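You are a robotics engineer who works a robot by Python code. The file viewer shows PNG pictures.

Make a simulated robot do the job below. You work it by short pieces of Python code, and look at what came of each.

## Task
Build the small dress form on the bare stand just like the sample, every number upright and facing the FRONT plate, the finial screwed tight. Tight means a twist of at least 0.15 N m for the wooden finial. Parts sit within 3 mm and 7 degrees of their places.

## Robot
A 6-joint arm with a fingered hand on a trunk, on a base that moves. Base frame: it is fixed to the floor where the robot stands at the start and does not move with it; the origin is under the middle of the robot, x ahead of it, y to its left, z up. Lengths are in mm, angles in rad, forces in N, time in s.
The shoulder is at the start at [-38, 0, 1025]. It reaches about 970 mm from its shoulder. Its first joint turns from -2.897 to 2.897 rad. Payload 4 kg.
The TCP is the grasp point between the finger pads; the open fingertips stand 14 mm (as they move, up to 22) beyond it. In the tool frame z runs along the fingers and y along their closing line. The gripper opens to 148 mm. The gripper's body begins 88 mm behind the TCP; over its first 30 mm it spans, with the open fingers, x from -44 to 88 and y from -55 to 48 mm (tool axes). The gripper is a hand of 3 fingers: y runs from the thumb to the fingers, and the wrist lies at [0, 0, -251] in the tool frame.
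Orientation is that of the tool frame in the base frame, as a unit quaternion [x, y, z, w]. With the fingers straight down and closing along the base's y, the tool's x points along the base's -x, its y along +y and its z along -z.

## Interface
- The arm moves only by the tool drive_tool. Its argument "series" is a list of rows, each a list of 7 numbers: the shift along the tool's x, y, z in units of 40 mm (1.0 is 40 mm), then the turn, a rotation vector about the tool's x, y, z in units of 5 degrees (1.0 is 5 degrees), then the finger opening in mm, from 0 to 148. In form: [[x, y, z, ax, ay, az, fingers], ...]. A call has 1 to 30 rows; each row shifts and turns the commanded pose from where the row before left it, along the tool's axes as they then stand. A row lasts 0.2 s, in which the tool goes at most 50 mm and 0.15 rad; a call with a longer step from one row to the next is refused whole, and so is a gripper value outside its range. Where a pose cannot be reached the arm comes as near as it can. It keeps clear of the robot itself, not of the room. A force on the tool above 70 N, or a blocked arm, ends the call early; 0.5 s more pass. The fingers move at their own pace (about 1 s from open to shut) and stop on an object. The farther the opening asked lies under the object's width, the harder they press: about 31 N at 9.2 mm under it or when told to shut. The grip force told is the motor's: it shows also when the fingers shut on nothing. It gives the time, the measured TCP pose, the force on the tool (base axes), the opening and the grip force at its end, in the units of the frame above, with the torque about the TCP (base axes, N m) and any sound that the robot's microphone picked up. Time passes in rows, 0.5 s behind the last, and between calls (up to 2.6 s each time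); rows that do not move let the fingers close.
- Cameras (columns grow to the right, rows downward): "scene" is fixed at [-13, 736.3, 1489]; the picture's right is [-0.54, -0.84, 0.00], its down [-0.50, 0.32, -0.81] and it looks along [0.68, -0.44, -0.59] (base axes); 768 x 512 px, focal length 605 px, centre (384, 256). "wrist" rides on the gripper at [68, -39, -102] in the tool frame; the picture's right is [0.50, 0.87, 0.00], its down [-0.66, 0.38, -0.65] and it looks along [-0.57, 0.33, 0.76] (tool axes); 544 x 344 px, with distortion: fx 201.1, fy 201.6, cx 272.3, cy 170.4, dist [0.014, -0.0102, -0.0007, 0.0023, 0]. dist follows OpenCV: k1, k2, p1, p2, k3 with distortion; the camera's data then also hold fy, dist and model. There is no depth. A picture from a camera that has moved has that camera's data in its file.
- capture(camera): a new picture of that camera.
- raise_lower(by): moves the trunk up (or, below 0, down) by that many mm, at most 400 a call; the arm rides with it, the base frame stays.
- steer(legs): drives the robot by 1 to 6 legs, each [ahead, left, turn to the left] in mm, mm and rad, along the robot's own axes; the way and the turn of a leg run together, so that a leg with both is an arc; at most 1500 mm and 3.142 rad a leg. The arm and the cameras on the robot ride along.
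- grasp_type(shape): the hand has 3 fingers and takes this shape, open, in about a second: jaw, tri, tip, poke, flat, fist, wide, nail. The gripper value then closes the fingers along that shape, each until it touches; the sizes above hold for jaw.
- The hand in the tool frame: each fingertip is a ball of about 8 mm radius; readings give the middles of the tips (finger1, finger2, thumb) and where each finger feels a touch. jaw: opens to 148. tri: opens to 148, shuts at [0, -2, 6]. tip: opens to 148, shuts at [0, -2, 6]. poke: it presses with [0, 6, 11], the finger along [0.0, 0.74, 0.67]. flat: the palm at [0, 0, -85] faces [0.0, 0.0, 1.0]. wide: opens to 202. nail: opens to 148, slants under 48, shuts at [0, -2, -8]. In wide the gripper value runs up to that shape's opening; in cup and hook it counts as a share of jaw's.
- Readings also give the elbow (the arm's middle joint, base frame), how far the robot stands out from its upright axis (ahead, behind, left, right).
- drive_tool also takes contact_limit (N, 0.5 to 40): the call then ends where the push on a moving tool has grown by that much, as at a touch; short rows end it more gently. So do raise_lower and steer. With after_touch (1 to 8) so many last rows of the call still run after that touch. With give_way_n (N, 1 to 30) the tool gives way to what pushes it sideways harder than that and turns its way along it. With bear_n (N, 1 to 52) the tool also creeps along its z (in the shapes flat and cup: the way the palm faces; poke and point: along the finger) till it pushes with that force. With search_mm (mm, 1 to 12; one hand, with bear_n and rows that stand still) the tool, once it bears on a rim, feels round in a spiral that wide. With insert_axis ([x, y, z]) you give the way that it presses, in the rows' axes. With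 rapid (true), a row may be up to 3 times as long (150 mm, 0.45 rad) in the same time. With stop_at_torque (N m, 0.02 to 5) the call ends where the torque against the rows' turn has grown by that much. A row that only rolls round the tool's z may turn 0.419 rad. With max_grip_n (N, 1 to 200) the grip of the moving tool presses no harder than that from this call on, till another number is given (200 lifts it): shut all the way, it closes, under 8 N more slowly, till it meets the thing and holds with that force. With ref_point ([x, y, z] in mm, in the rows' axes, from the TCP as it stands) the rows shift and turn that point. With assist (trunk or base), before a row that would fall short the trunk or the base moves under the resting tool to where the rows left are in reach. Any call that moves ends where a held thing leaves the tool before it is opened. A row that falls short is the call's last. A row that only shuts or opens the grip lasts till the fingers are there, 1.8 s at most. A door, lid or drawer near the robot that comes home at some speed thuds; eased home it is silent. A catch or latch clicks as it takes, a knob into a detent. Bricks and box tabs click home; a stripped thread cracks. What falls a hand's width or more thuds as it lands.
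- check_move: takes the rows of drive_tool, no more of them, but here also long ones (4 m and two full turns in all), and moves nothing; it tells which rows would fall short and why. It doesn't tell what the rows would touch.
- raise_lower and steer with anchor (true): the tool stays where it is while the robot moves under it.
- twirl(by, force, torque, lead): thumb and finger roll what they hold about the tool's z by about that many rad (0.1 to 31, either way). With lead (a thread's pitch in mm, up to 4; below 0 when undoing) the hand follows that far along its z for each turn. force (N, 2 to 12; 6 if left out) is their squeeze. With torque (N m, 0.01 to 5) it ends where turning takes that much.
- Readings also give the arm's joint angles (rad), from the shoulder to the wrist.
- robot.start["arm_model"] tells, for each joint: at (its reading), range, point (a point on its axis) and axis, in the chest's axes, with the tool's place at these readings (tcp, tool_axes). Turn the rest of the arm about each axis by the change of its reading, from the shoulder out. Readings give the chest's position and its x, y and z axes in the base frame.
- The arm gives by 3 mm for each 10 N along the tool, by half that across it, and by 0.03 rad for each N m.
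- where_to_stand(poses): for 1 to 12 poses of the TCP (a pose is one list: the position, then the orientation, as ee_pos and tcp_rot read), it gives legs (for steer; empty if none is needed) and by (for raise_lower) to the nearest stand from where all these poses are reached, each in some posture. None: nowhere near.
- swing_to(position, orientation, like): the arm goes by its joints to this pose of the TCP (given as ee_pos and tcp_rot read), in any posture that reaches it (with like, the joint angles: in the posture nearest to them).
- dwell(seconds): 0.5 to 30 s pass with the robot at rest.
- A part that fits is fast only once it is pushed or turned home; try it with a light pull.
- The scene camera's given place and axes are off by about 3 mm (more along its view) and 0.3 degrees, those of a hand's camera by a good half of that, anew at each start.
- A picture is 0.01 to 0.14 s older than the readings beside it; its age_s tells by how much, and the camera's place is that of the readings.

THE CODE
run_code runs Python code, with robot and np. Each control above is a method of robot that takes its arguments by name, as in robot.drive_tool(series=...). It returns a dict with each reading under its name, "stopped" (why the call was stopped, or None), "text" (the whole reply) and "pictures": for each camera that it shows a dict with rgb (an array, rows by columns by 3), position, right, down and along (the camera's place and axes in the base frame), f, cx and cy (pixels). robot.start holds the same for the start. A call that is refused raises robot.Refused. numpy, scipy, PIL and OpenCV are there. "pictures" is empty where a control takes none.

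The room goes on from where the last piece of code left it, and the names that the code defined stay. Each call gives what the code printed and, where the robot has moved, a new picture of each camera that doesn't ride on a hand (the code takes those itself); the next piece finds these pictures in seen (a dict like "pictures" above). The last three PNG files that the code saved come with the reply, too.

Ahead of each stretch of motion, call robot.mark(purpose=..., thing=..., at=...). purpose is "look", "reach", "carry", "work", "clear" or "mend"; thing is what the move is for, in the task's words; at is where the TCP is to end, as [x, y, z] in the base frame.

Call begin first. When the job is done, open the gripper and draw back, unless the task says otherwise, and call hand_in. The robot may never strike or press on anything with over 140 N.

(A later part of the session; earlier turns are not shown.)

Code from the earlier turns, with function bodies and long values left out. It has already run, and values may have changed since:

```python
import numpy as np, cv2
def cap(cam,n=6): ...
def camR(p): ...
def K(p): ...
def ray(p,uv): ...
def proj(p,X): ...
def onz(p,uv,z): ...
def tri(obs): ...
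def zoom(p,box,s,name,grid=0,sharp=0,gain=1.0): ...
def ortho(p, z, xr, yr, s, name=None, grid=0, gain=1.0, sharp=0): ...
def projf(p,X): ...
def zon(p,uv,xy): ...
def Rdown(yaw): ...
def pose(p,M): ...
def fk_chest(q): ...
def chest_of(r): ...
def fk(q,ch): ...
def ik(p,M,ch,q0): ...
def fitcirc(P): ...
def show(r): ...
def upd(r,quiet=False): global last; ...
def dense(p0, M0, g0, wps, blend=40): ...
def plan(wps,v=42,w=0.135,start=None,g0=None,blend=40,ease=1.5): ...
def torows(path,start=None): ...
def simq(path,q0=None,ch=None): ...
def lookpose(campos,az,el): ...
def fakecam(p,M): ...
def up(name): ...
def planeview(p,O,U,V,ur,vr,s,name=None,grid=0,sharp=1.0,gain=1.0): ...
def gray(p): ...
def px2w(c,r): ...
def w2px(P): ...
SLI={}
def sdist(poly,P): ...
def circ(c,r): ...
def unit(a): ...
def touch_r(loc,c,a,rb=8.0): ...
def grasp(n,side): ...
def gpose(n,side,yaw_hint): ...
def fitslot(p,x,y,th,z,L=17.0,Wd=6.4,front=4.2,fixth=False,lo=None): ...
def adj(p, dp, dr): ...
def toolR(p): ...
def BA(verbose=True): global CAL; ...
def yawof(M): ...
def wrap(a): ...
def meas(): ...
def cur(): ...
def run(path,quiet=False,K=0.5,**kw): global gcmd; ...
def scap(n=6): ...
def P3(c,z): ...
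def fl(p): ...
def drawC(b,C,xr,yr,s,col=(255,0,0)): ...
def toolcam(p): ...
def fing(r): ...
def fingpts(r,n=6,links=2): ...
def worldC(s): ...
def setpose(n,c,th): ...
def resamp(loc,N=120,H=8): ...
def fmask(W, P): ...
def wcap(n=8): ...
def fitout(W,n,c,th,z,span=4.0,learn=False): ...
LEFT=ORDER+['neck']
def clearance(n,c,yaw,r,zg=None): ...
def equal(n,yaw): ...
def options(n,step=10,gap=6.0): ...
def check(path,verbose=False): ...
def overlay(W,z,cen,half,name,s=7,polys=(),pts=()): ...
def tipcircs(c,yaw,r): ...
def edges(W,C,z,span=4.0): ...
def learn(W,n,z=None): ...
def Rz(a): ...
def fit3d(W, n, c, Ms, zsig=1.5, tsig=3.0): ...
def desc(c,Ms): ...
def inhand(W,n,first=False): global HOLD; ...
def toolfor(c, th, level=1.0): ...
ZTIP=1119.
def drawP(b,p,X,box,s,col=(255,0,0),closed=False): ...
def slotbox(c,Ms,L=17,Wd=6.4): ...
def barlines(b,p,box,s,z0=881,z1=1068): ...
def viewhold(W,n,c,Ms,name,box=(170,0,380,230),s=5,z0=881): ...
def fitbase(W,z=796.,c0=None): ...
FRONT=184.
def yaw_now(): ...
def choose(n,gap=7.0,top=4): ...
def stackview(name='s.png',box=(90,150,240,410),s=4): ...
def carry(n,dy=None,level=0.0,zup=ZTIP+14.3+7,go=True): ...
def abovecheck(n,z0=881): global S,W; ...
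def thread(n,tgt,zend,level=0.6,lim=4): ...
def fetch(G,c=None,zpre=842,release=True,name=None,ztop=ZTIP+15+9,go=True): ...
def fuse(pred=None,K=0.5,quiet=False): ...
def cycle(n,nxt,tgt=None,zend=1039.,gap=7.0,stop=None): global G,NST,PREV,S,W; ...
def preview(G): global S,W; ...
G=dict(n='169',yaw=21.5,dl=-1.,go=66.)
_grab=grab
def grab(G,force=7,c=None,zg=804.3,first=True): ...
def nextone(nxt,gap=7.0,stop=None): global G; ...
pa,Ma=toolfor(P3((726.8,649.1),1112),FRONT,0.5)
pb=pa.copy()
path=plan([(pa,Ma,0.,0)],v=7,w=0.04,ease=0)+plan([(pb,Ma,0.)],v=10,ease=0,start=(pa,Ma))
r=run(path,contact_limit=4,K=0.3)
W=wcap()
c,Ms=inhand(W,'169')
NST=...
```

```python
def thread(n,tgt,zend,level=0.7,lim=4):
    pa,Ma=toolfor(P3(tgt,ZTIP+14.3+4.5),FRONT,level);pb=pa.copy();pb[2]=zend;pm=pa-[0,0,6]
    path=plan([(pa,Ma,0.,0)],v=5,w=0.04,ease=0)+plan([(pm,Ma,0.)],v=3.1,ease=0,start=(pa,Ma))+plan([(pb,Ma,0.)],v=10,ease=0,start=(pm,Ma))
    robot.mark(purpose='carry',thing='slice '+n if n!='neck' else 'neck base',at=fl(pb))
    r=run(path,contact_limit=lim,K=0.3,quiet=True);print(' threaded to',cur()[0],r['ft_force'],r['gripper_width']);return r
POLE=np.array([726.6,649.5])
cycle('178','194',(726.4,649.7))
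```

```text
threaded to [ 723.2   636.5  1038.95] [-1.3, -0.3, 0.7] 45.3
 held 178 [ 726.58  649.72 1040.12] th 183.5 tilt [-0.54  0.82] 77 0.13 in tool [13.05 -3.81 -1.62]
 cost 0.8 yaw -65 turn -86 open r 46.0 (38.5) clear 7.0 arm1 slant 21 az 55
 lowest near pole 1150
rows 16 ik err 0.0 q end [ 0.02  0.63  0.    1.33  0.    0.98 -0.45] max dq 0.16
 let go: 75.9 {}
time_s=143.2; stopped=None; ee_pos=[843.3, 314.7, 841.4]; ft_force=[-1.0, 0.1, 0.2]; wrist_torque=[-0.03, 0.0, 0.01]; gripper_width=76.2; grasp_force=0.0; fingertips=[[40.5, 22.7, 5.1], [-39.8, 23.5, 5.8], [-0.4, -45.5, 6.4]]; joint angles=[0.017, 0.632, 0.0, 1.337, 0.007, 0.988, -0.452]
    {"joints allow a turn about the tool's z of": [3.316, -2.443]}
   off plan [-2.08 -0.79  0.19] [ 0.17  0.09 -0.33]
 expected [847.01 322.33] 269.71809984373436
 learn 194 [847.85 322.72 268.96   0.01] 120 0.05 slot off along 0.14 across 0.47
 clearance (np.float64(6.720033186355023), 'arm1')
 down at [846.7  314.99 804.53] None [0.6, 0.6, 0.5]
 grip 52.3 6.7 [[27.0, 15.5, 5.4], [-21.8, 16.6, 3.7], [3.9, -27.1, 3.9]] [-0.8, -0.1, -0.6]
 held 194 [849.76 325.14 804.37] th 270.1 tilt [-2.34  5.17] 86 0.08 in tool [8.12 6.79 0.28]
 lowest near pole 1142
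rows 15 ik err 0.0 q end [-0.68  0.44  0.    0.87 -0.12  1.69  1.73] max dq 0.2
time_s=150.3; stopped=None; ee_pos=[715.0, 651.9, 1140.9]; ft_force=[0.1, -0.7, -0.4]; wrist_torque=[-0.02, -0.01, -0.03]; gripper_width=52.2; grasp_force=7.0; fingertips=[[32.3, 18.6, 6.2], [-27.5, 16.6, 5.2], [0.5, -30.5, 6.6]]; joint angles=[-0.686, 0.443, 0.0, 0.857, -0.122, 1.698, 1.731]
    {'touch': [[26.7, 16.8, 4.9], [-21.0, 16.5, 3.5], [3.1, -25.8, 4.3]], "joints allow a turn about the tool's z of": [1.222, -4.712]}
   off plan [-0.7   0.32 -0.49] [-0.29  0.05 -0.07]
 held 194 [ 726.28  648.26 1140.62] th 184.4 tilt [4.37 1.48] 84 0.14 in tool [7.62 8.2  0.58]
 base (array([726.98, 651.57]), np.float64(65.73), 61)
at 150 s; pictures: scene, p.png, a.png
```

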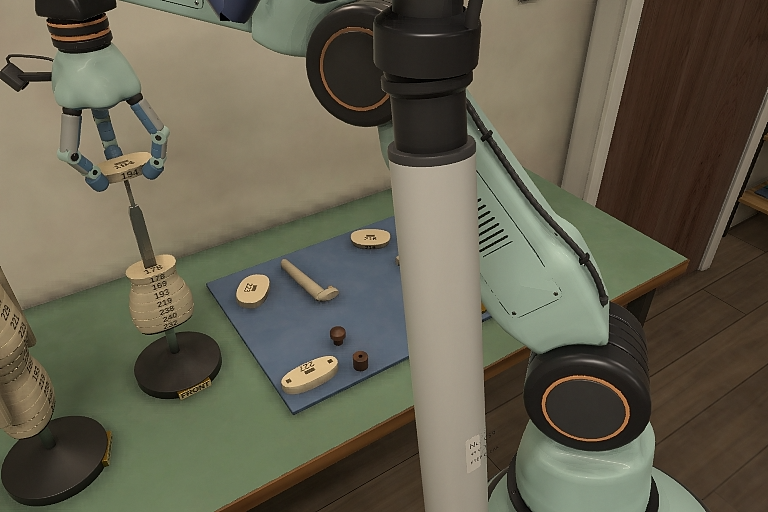

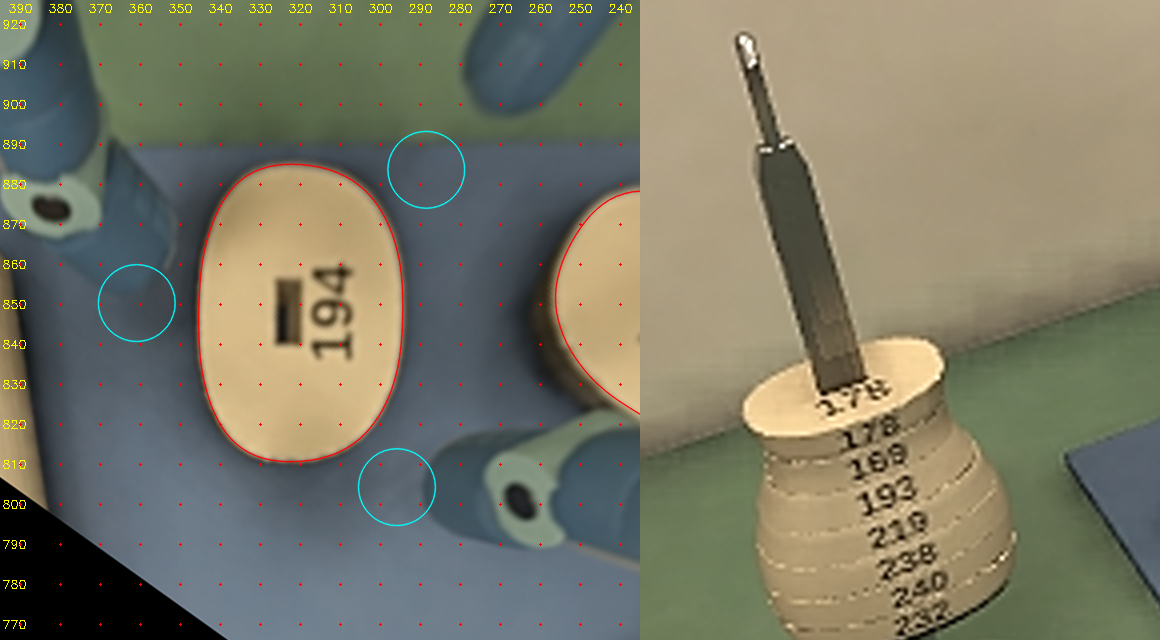

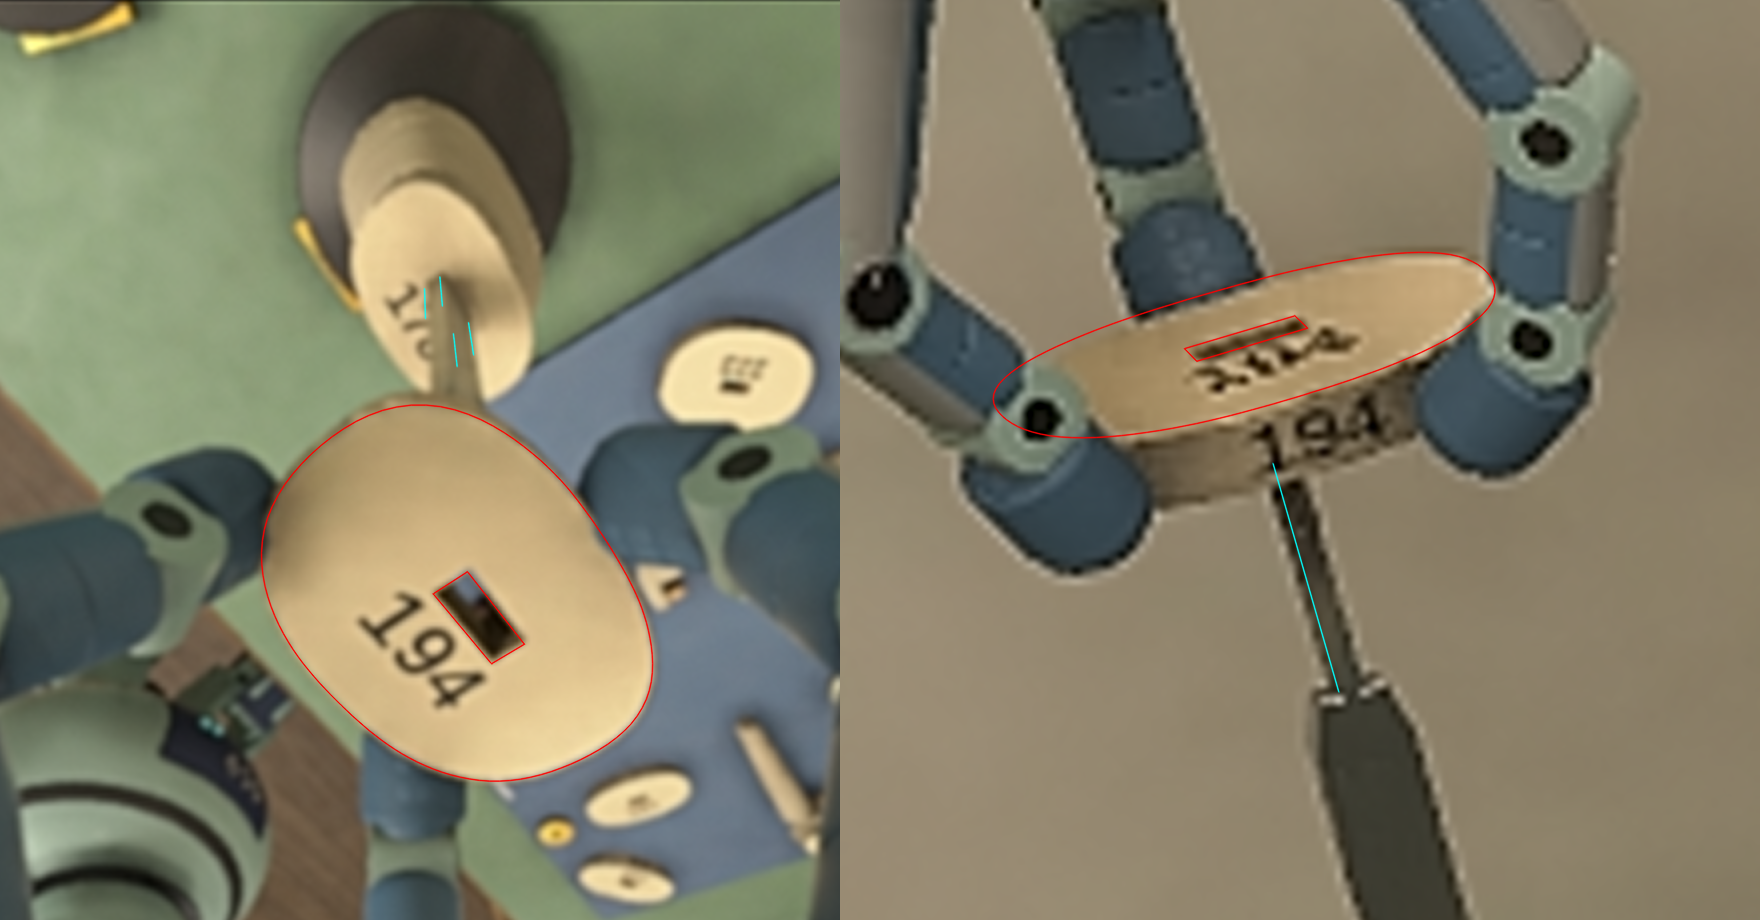

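```python
thread.__defaults__=(0.9,4)
def nextone(nxt,gap=7.0,stop=None):
    global G
    G=choose(nxt,gap,top=1);r=fetch(G)
    if not isinstance(r,dict) or r['stopped']: return
    if preview(G) and stop!='pre' and grab(G):
        carry(nxt,G['dl'],level=0.8,zup=ZTIP+14.3+8);abovecheck(nxt,881+14.3*NST)
cycle('194','216',(726.7,649.7))
```

```text
threaded to [ 716.34  653.36 1038.98] [1.1, 0.2, -0.9] 52.3
 held 194 [ 726.67  649.06 1039.46] th 184.0 tilt [ 0.65 -0.17] 61 0.25 in tool [7.08 8.68 0.15]
 cost 0.3 yaw -151 turn 35 open r 48.5 (40.9) clear 39.3 arm2 slant 22 az 90
 lowest near pole 1150
rows 18 ik err 0.0 q end [0.19 0.65 0.   1.3  0.04 1.   0.86] max dq 0.19
 let go: 80.4 {}
time_s=160.3; stopped=None; ee_pos=[842.5, 212.9, 841.3]; ft_force=[0.7, 0.4, 0.1]; wrist_torque=[0.06, -0.02, 0.01]; gripper_width=80.5; grasp_force=0.1; fingertips=[[43.9, 24.2, 5.7], [-41.1, 24.9, 5.0], [-0.4, -48.3, 5.9]]; joint angles=[0.187, 0.658, 0.0, 1.295, 0.042, 1.004, 0.859]
    {"joints allow a turn about the tool's z of": [2.094, -3.84]}
   off plan [ 1.42 -0.52 -0.86] [-0.   -0.19  0.09]
 expected [848.94 216.9 ] 148.5987690402176
 learn 216 [849.64 216.73 147.31   0.  ] 120 0.04 slot off along 0.89 across 0.69
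 clearance (np.float64(40.76624662303168), 'arm2')
 down at [842.79 212.73 804.55] None [-0.1, 1.0, 0.7]
 grip 57.2 7.0 [[29.4, 14.5, 5.2], [-23.9, 15.6, 3.6], [2.7, -30.9, 5.3]] [0.7, -0.6, -0.7]
 held 216 [851.75 219.91 802.73] th 148.2 tilt [0.48 0.26] 86 0.08 in tool [11.34 -2.    1.98]
 lowest near pole 1143
rows 16 ik err 0.0 q end [-0.65  0.42  0.    0.88 -0.11  1.68  1.07] max dq 0.08
time_s=167.1; stopped=None; ee_pos=[726.5, 640.0, 1146.0]; ft_force=[0.0, 0.9, -0.2]; wrist_torque=[-0.02, 0.01, 0.02]; gripper_width=55.7; grasp_force=7.0; fingertips=[[32.7, 18.1, 5.9], [-27.3, 15.6, 5.0], [-0.2, -37.1, 6.4]]; joint angles=[-0.653, 0.443, 0.0, 0.841, -0.112, 1.7, 1.07]
    {'touch': [[31.2, 14.1, 4.3], [-23.7, 13.1, 4.0], [1.3, -31.6, 5.1]], "joints allow a turn about the tool's z of": [1.92, -4.014]}
   off plan [3.04 1.86 2.79] [ 0.02 -0.05  0.03]
 held 216 [ 729.    653.19 1145.11] th 186.2 tilt [-0.01 -0.31] 86 0.13 in tool [13.33 -2.97  0.43]
 base (array([726.03, 651.78]), np.float64(65.77), 53)
at 167 s; pictures: scene, p.png, a.png
```

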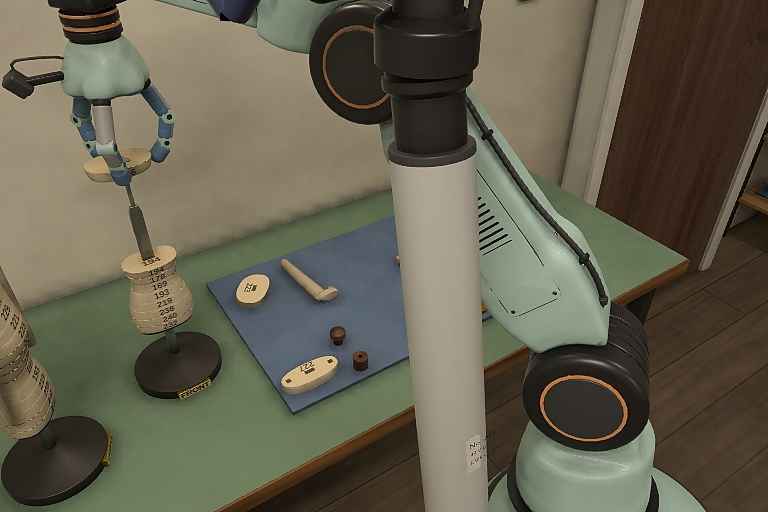

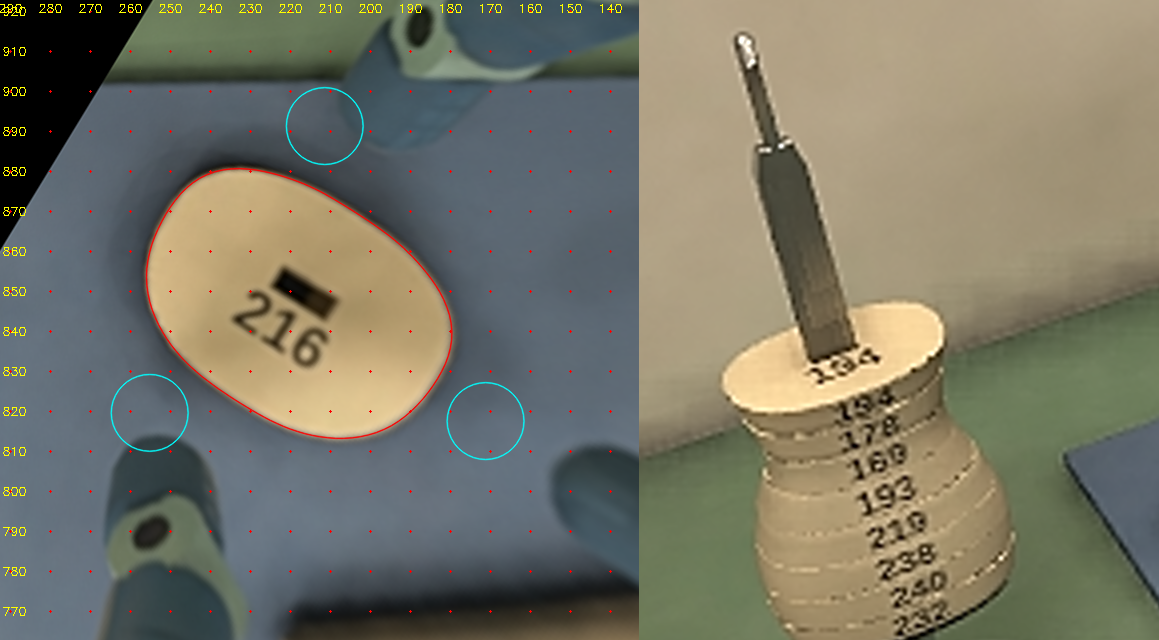

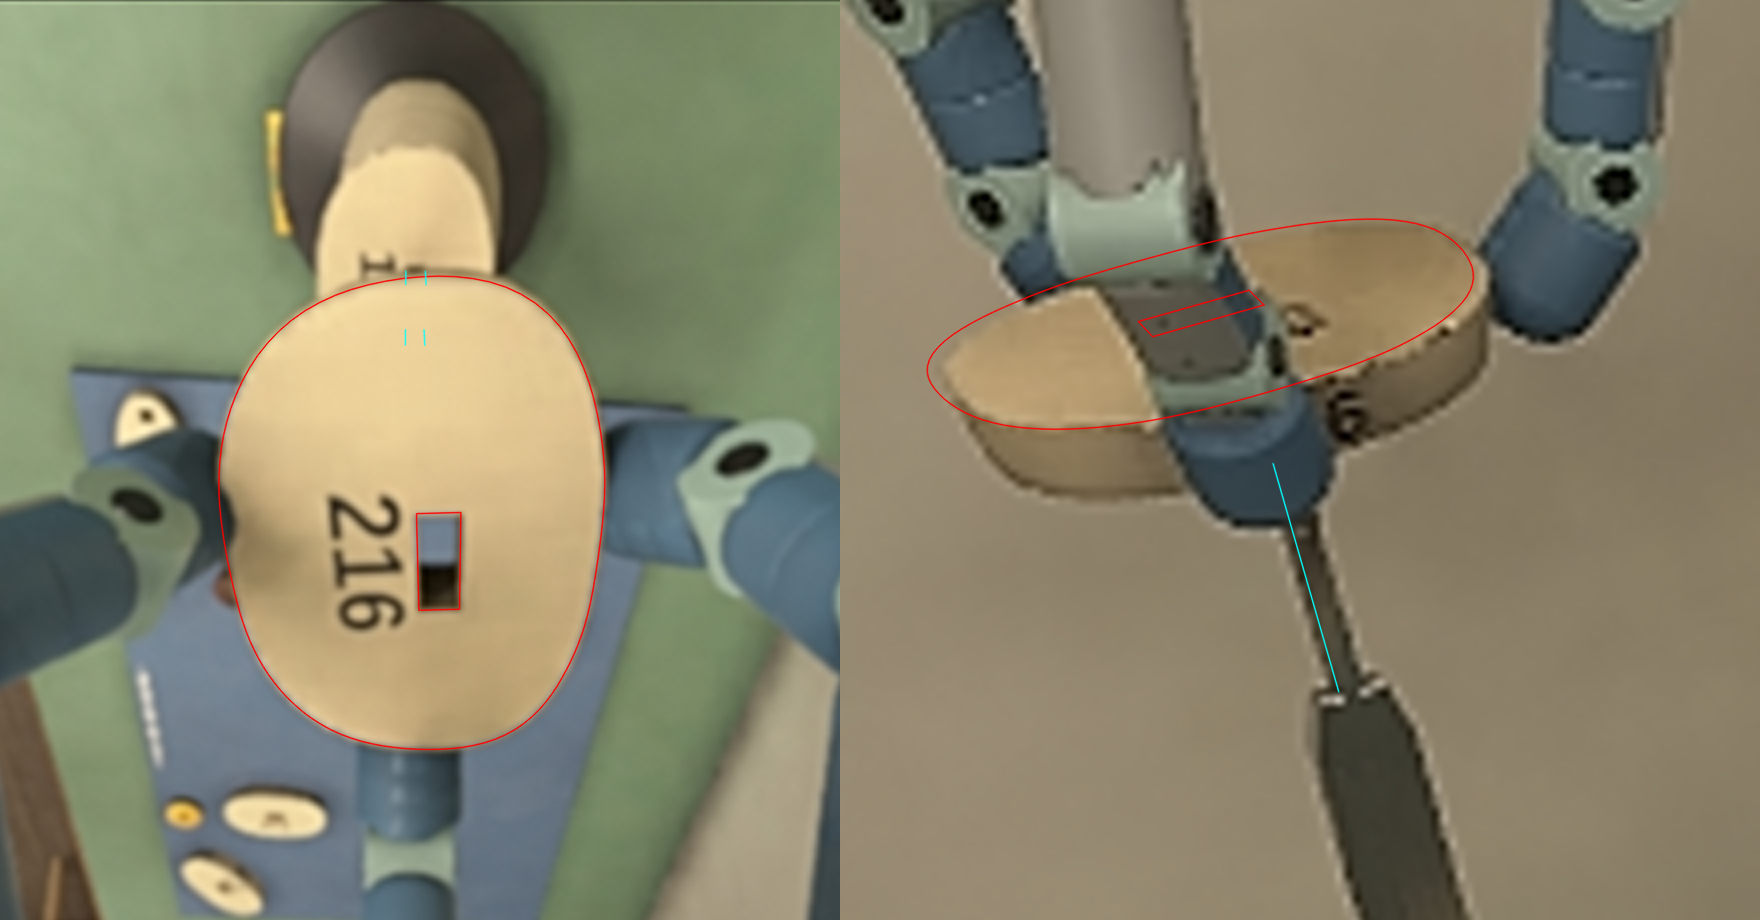

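```python
cycle('216','223',(726.7,650.0))
```

```text
threaded to [ 723.14  636.33 1038.91] [-0.4, 0.3, 0.5] 55.1
 held 216 [ 726.93  649.89 1039.08] th 184.9 tilt [-0.23 -0.26] 73 0.15 in tool [13.76 -2.96 -0.15]
 cost 6.1 yaw -57 turn 131 open r 47.7 (40.3) clear 35.5 arm1 slant 21 az 80
 lowest near pole 1150
rows 14 ik err 0.0 q end [-0.27  0.64  0.    1.33 -0.06  0.99 -0.28] max dq 0.17
 let go: 79.6 {}
time_s=176.4; stopped=None; ee_pos=[823.9, 479.4, 839.9]; ft_force=[-0.2, -0.1, 0.1]; wrist_torque=[0.02, -0.03, -0.04]; gripper_width=79.5; grasp_force=0.0; fingertips=[[42.0, 24.5, 5.4], [-41.2, 24.0, 5.9], [-0.3, -48.2, 6.5]]; joint angles=[-0.264, 0.642, 0.0, 1.337, -0.052, 0.984, -0.278]
    {"joints allow a turn about the tool's z of": [3.142, -2.618]}
   off plan [-2.52  0.2  -2.23] [ 0.28  0.16 -0.3 ]
 expected [818.06 479.22] 52.517896246231885
 learn 223 [819.34 480.63  52.17   0.01] 120 0.07 slot off along -0.10 across -0.58
 clearance (np.float64(37.01159072625772), 'arm1')
 down at [828.36 480.22 804.6 ] None [0.5, 0.7, 1.1]
 grip 60.0 6.8 [[28.9, 14.6, 6.0], [-27.6, 15.1, 5.5], [2.4, -31.3, 5.5]] [-0.6, -1.3, 0.5]
 held 223 [818.96 480.89 801.59] th 51.6 tilt [-0.18  0.48] 86 0.07 in tool [ 5.73 -7.57  3.16]
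 lowest near pole 1144
rows 20 ik err 0.0 q end [-0.69  0.48  0.    0.79 -0.12  1.73 -2.23] max dq 0.13
time_s=184.4; stopped=None; ee_pos=[721.2, 656.2, 1143.6]; ft_force=[0.5, -0.9, -0.3]; wrist_torque=[0.04, -0.02, -0.02]; gripper_width=59.9; grasp_force=7.1; fingertips=[[33.5, 18.9, 6.3], [-33.5, 18.9, 6.2], [-0.1, -37.7, 5.3]]; joint angles=[-0.688, 0.494, 0.0, 0.764, -0.126, 1.747, -2.225]
    {'touch': [[30.1, 13.9, 7.0], [-27.6, 15.6, 4.5], [1.6, -32.3, 5.8]], "joints allow a turn about the tool's z of": [5.236, -0.698]}
   off plan [ 1.12  0.19 -0.61] [-0.29  0.19 -0.21]
 held 223 [ 727.64  649.72 1140.06] th 184.6 tilt [-0.88 -0.55] 86 0.15 in tool [ 5.58 -7.72  3.93]
 base (array([727.34, 649.61]), np.float64(65.65), 70)
at 184 s; pictures: scene, p.png, a.png
```

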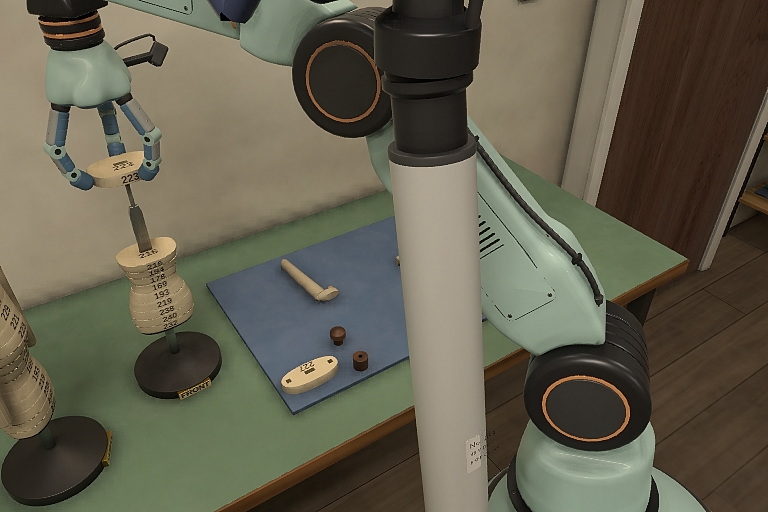

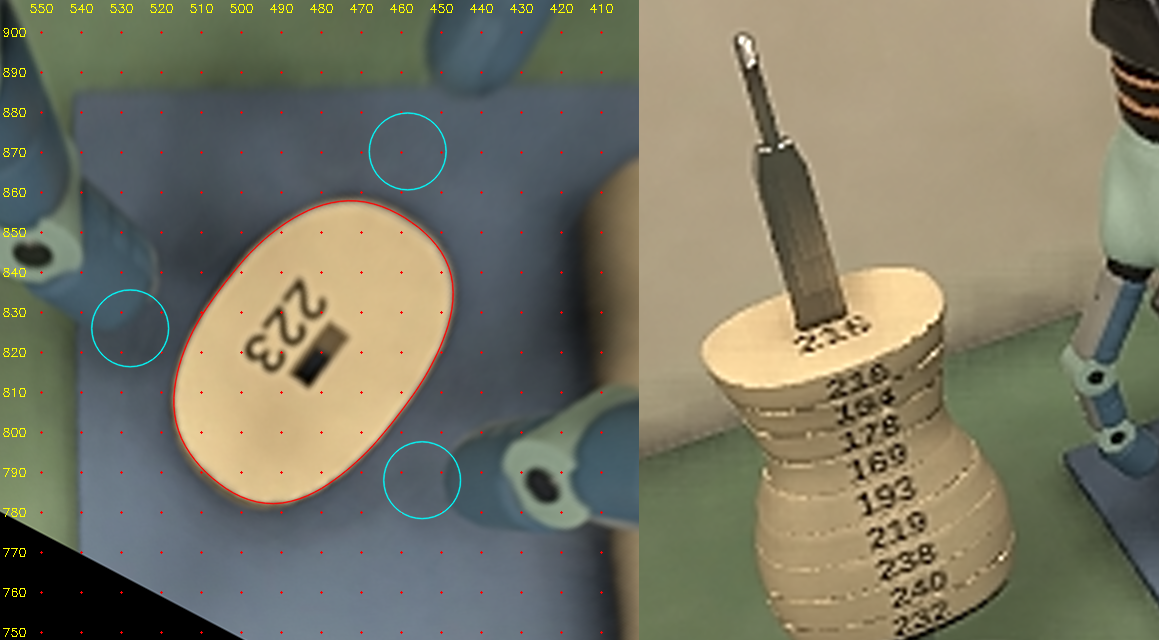

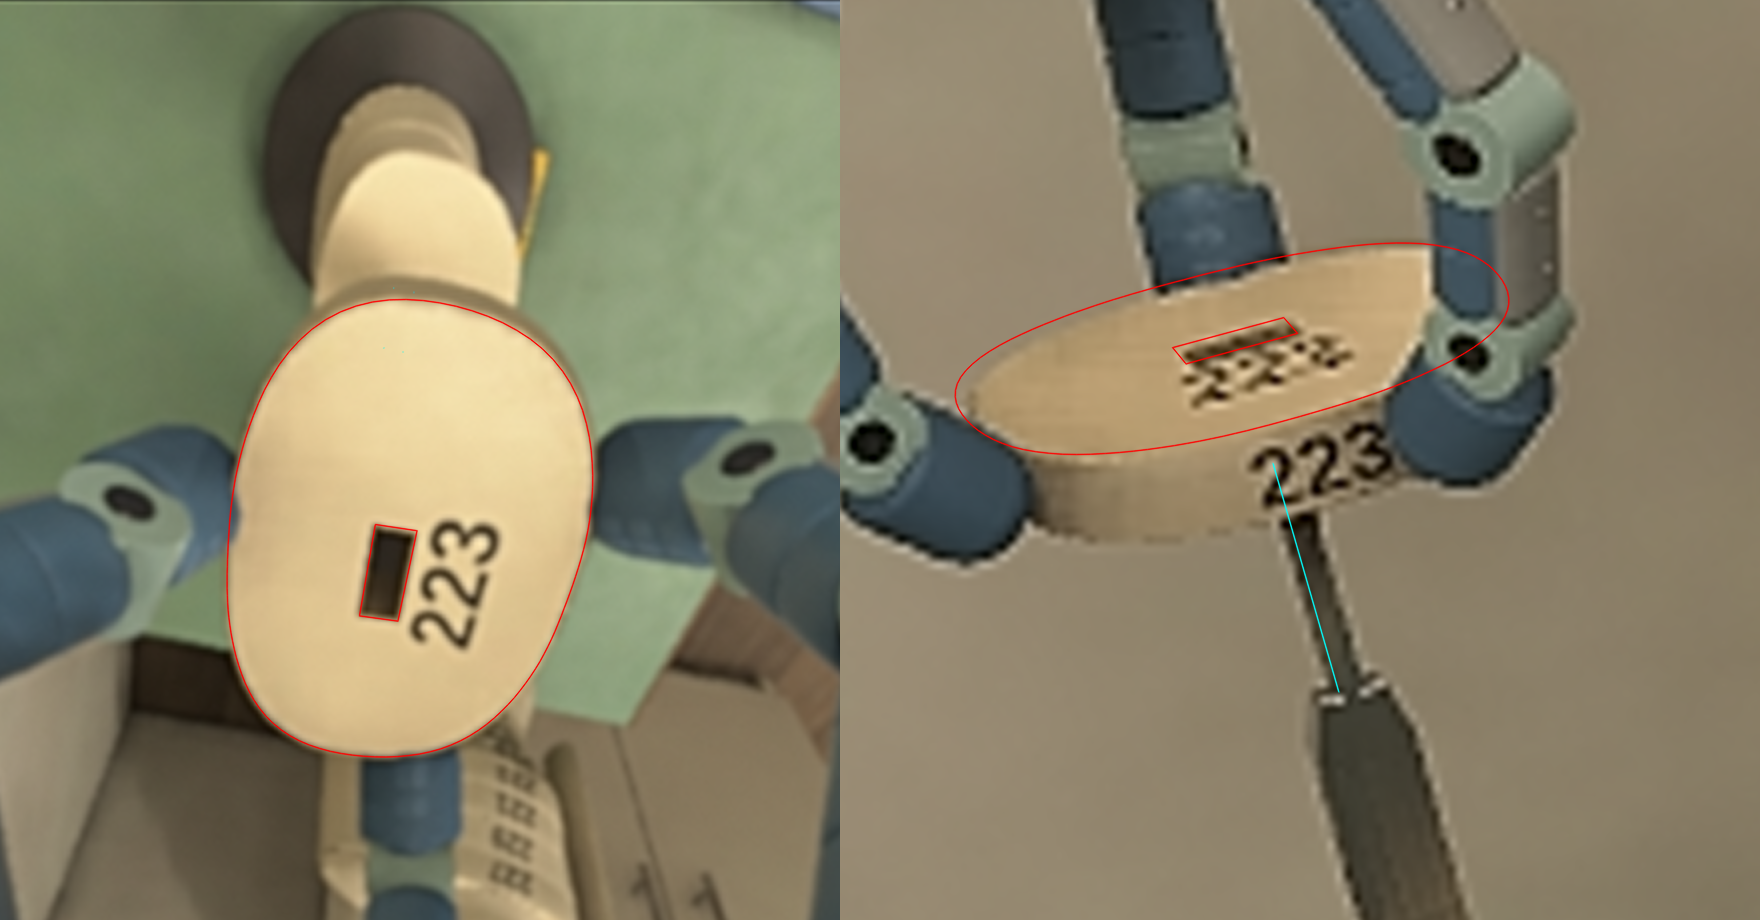

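```python
cycle('223','221',(727.0,649.6))
```

```text
threaded to [ 720.84  657.31 1039.06] [0.5, -0.2, -0.3] 60.8
 held 223 [ 727.48  649.1  1035.42] th 184.0 tilt [ 0.61 -0.03] 83 0.16 in tool [ 6.03 -8.66  3.65]
 cost 1.9 yaw -23 turn -83 open r 46.9 (38.9) clear 11.2 arm2 slant 29 az 80
 lowest near pole 1150
rows 18 ik err 0.0 q end [ 0.35  0.3   0.    2.    0.1   0.67 -1.59] max dq 0.15
 let go: 77.7 {}
time_s=194.6; stopped=None; ee_pos=[662.3, 178.8, 843.1]; ft_force=[0.9, -0.3, -1.0]; wrist_torque=[-0.04, -0.02, 0.01]; gripper_width=77.1; grasp_force=0.1; fingertips=[[39.1, 23.5, 5.5], [-40.9, 23.6, 5.0], [-0.5, -46.7, 6.4]]; joint angles=[0.342, 0.302, 0.0, 1.988, 0.099, 0.681, -1.583]
    {"joints allow a turn about the tool's z of": [4.538, -1.396]}
   off plan [2.23 0.82 0.82] [ 0.23  0.16 -0.1 ]
 expected [649.12 177.42] 266.7885329750639
 learn 221 [648.4  178.54 266.81   0.  ] 120 0.06 slot off along -0.13 across 0.59
 clearance (np.float64(12.039363703784284), 'arm2')
 down at [659.65 179.97 804.2 ] None [1.0, -0.1, 0.2]
 grip 57.8 6.9 [[27.7, 13.3, 5.8], [-26.3, 15.2, 3.9], [2.4, -30.9, 6.7]] [-0.4, -0.7, 0.1]
 held 221 [647.28 179.46 801.95] th 268.9 tilt [-0.77 -0.55] 87 0.12 in tool [11.21 -5.23  2.23]
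 lowest near pole 1143
rows 16 ik err 0.0 q end [-0.64  0.45  0.    0.84 -0.1   1.7   0.93] max dq 0.22
time_s=201.5; stopped=None; ee_pos=[725.4, 640.2, 1140.5]; ft_force=[0.0, 0.8, 0.1]; wrist_torque=[-0.02, 0.0, 0.04]; gripper_width=53.7; grasp_force=7.0; fingertips=[[32.1, 16.6, 5.8], [-27.2, 15.0, 4.7], [-0.3, -33.9, 5.5]]; joint angles=[-0.651, 0.447, 0.0, 0.848, -0.106, 1.698, 0.934]
    {'touch': [[29.5, 14.6, 6.1], [-23.9, 14.4, 4.2], [2.3, -28.9, 7.1]], "joints allow a turn about the tool's z of": [1.92, -3.84]}
   off plan [-3.    3.08 -2.32] [-0.19 -0.22  0.46]
 held 221 [ 724.86  655.16 1139.29] th 191.4 tilt [-0.76  2.96] 80 0.2 in tool [14.49 -5.51  2.37]
 base (array([726.97, 650.29]), np.float64(65.75), 43)
at 202 s; pictures: scene, p.png, a.png
```

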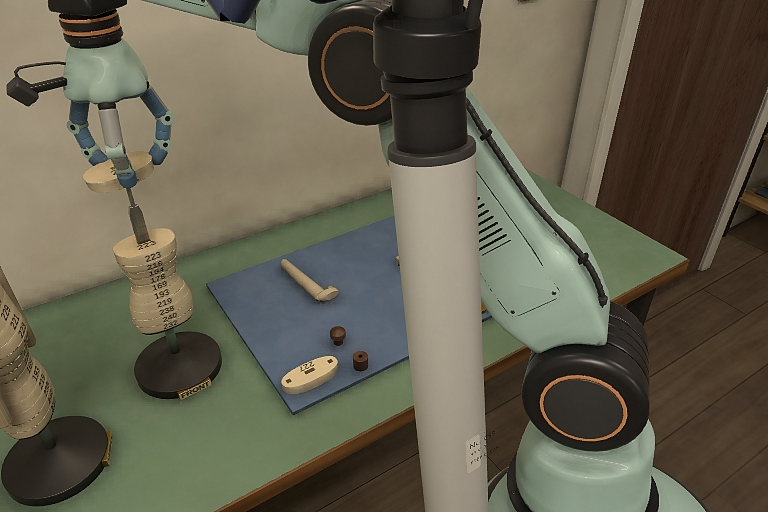

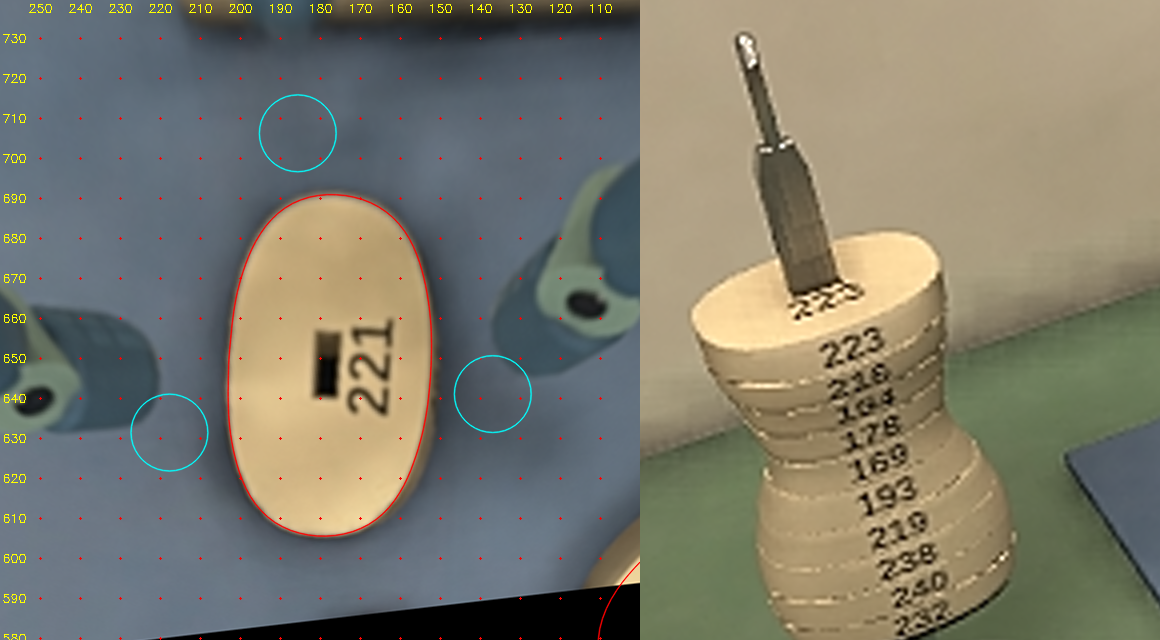

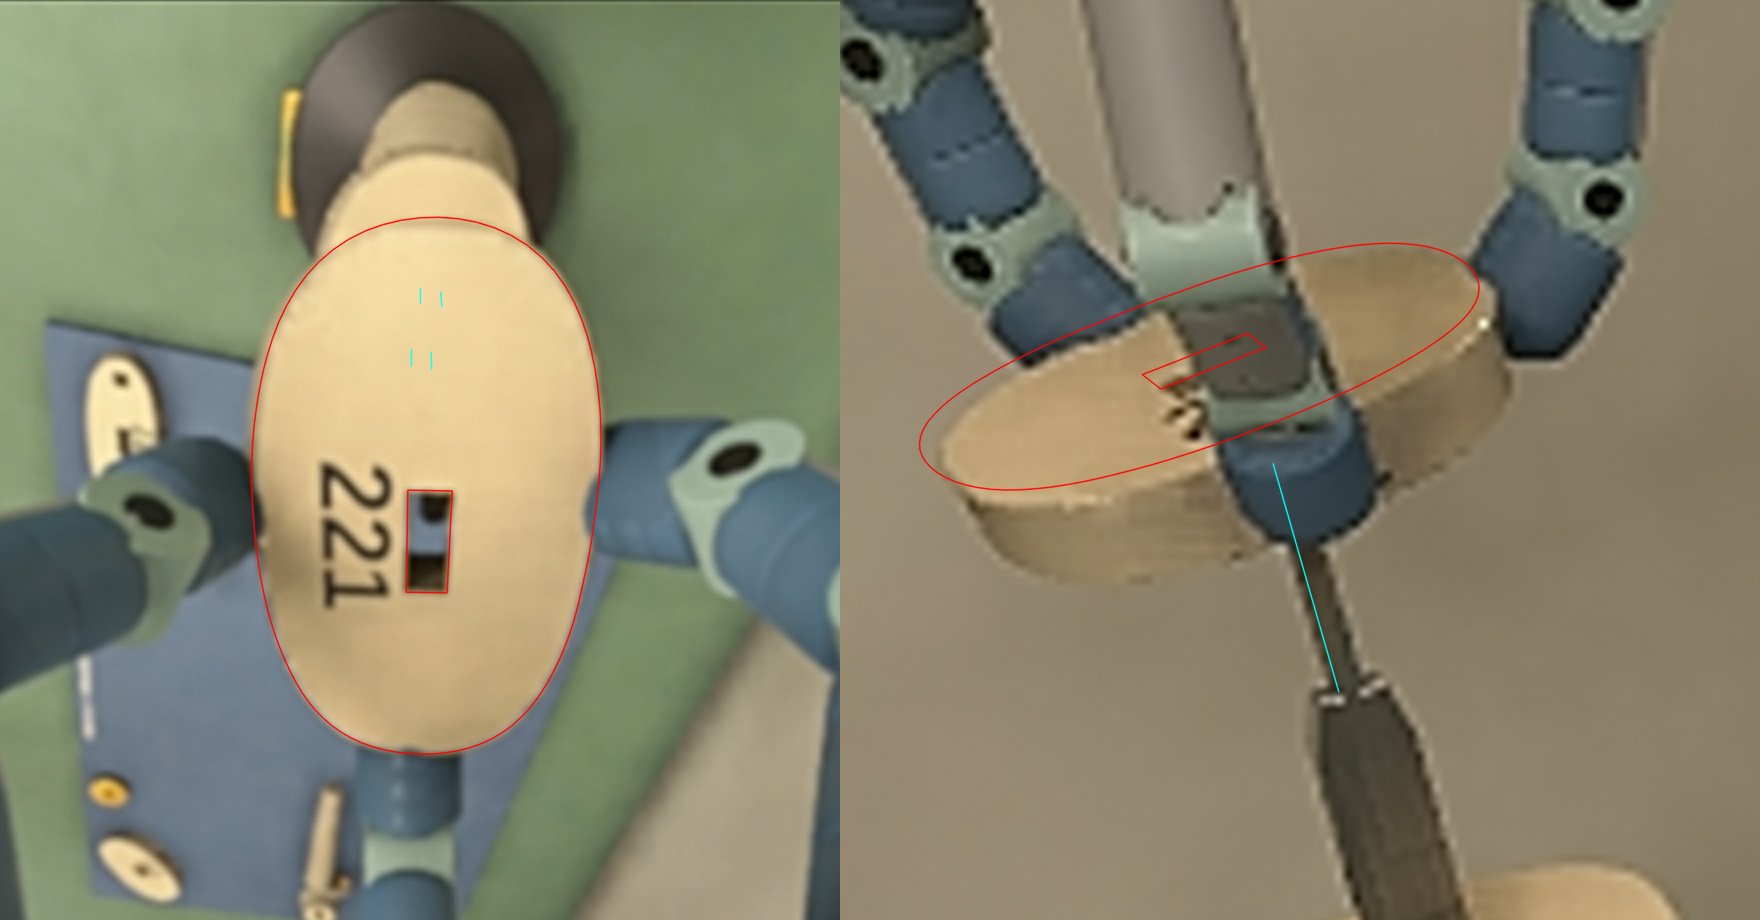

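```python
cycle('221',None,(726.9,650.2),zend=1039.5)
print(yaw_now());options('229',step=60);options('227',step=60)
```

```text
threaded to [ 725.73  634.48 1039.54] [-1.0, -0.5, -0.5] 53.7
 held 221 [ 726.73  649.49 1036.77] th 183.0 tilt [-1.43 -0.37] 71 0.17 in tool [13.87 -5.38  3.57]
-115.13654811705267
229 d 0 yaw 6 [591.18  65.71] r 37.6 open 45.2 slant [ 0. 37. 37.] clear 60.5 brass
229 d 60 yaw 66 [603.1   74.45] r 37.9 open 45.6 slant [39.  0. 39.] clear 25.2 brass
227 d 0 yaw -28 [580.73 487.93] r 34.4 open 42.4 slant [ 0. 41. 41.] clear 10.5 cyl
227 d 60 yaw 32 [595.63 488.37] r 34.9 open 44.7 slant [52.  0. 52.] clear 1.4 fin
at 207 s; pictures: scene
```

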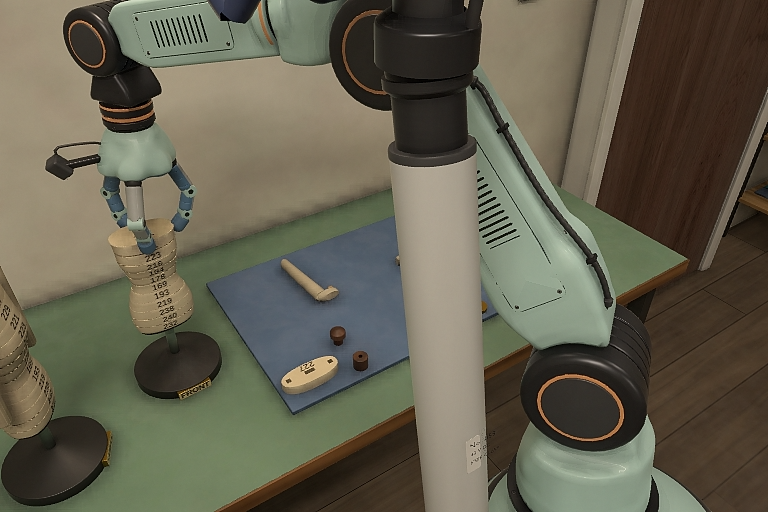

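```python
G=dict(n='229',yaw=SLI['229']['th']-30-120,dl=148.,go=76.)
r=fetch(G)
if preview(G) and grab(G):
    carry('229',G['dl'],level=0.8,zup=ZTIP+14.3+8);abovecheck('229',1037)
```

```text
lowest near pole 1150
rows 20 ik err 0.0 q end [ 0.66  0.31  0.    2.03  0.19  0.66 -0.39] max dq 0.16
 let go: 76.0 {}
time_s=212.5; stopped=None; ee_pos=[588.8, 65.5, 840.3]; ft_force=[0.4, -0.3, -0.6]; wrist_torque=[-0.03, -0.02, 0.02]; gripper_width=76.0; grasp_force=0.1; fingertips=[[40.8, 22.7, 5.6], [-39.4, 22.6, 5.6], [-0.2, -45.5, 5.9]]; joint angles=[0.661, 0.309, 0.0, 2.033, 0.19, 0.663, -0.387]
    {"joints allow a turn about the tool's z of": [3.316, -2.618]}
   off plan [-3.11 -0.43 -1.23] [ 0.2   0.06 -0.3 ]
 expected [597.91  70.65] 36.25636783333806
 learn 229 [598.43  72.33  36.18   0.01] 120 0.07 slot off along -0.14 across -0.51
 clearance (np.float64(58.57653170792279), 'brass')
 down at [591.57  67.33 804.74] None [0.3, 0.1, 0.5]
 grip 53.9 7.2 [[26.6, 16.2, 7.6], [-24.0, 16.2, 6.2], [4.0, -29.5, 6.1]] [-0.3, 0.5, 0.4]
 held 229 [599.57  71.54 801.76] th 36.7 tilt [0.43 0.29] 88 0.11 in tool [7.08 5.71 3.22]
 lowest near pole 1144
rows 21 ik err 0.0 q end [-0.65  0.52  0.    0.72 -0.11  1.76 -1.54] max dq 0.17
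time_s=220.5; stopped=None; ee_pos=[737.1, 650.3, 1142.9]; ft_force=[0.5, 0.4, 0.2]; wrist_torque=[-0.02, 0.02, 0.01]; gripper_width=52.6; grasp_force=7.0; fingertips=[[31.6, 17.9, 6.1], [-27.9, 17.0, 5.0], [0.7, -30.9, 5.1]]; joint angles=[-0.658, 0.532, 0.0, 0.693, -0.12, 1.773, -1.531]
    {'touch': [[27.1, 15.8, 6.4], [-23.0, 18.9, 8.4], [2.5, -28.1, 6.4]], "joints allow a turn about the tool's z of": [4.538, -1.396]}
   off plan [ 1.94  1.41 -1.9 ] [-0.33 -0.04 -0.25]
 held 229 [ 726.09  653.08 1137.71] th 185.4 tilt [-5.17  1.26] 78 0.11 in tool [7.45 8.88 5.28]
 base (array([726.3 , 647.29]), np.float64(65.88), 56)
at 220 s; pictures: scene, p.png, a.png
```

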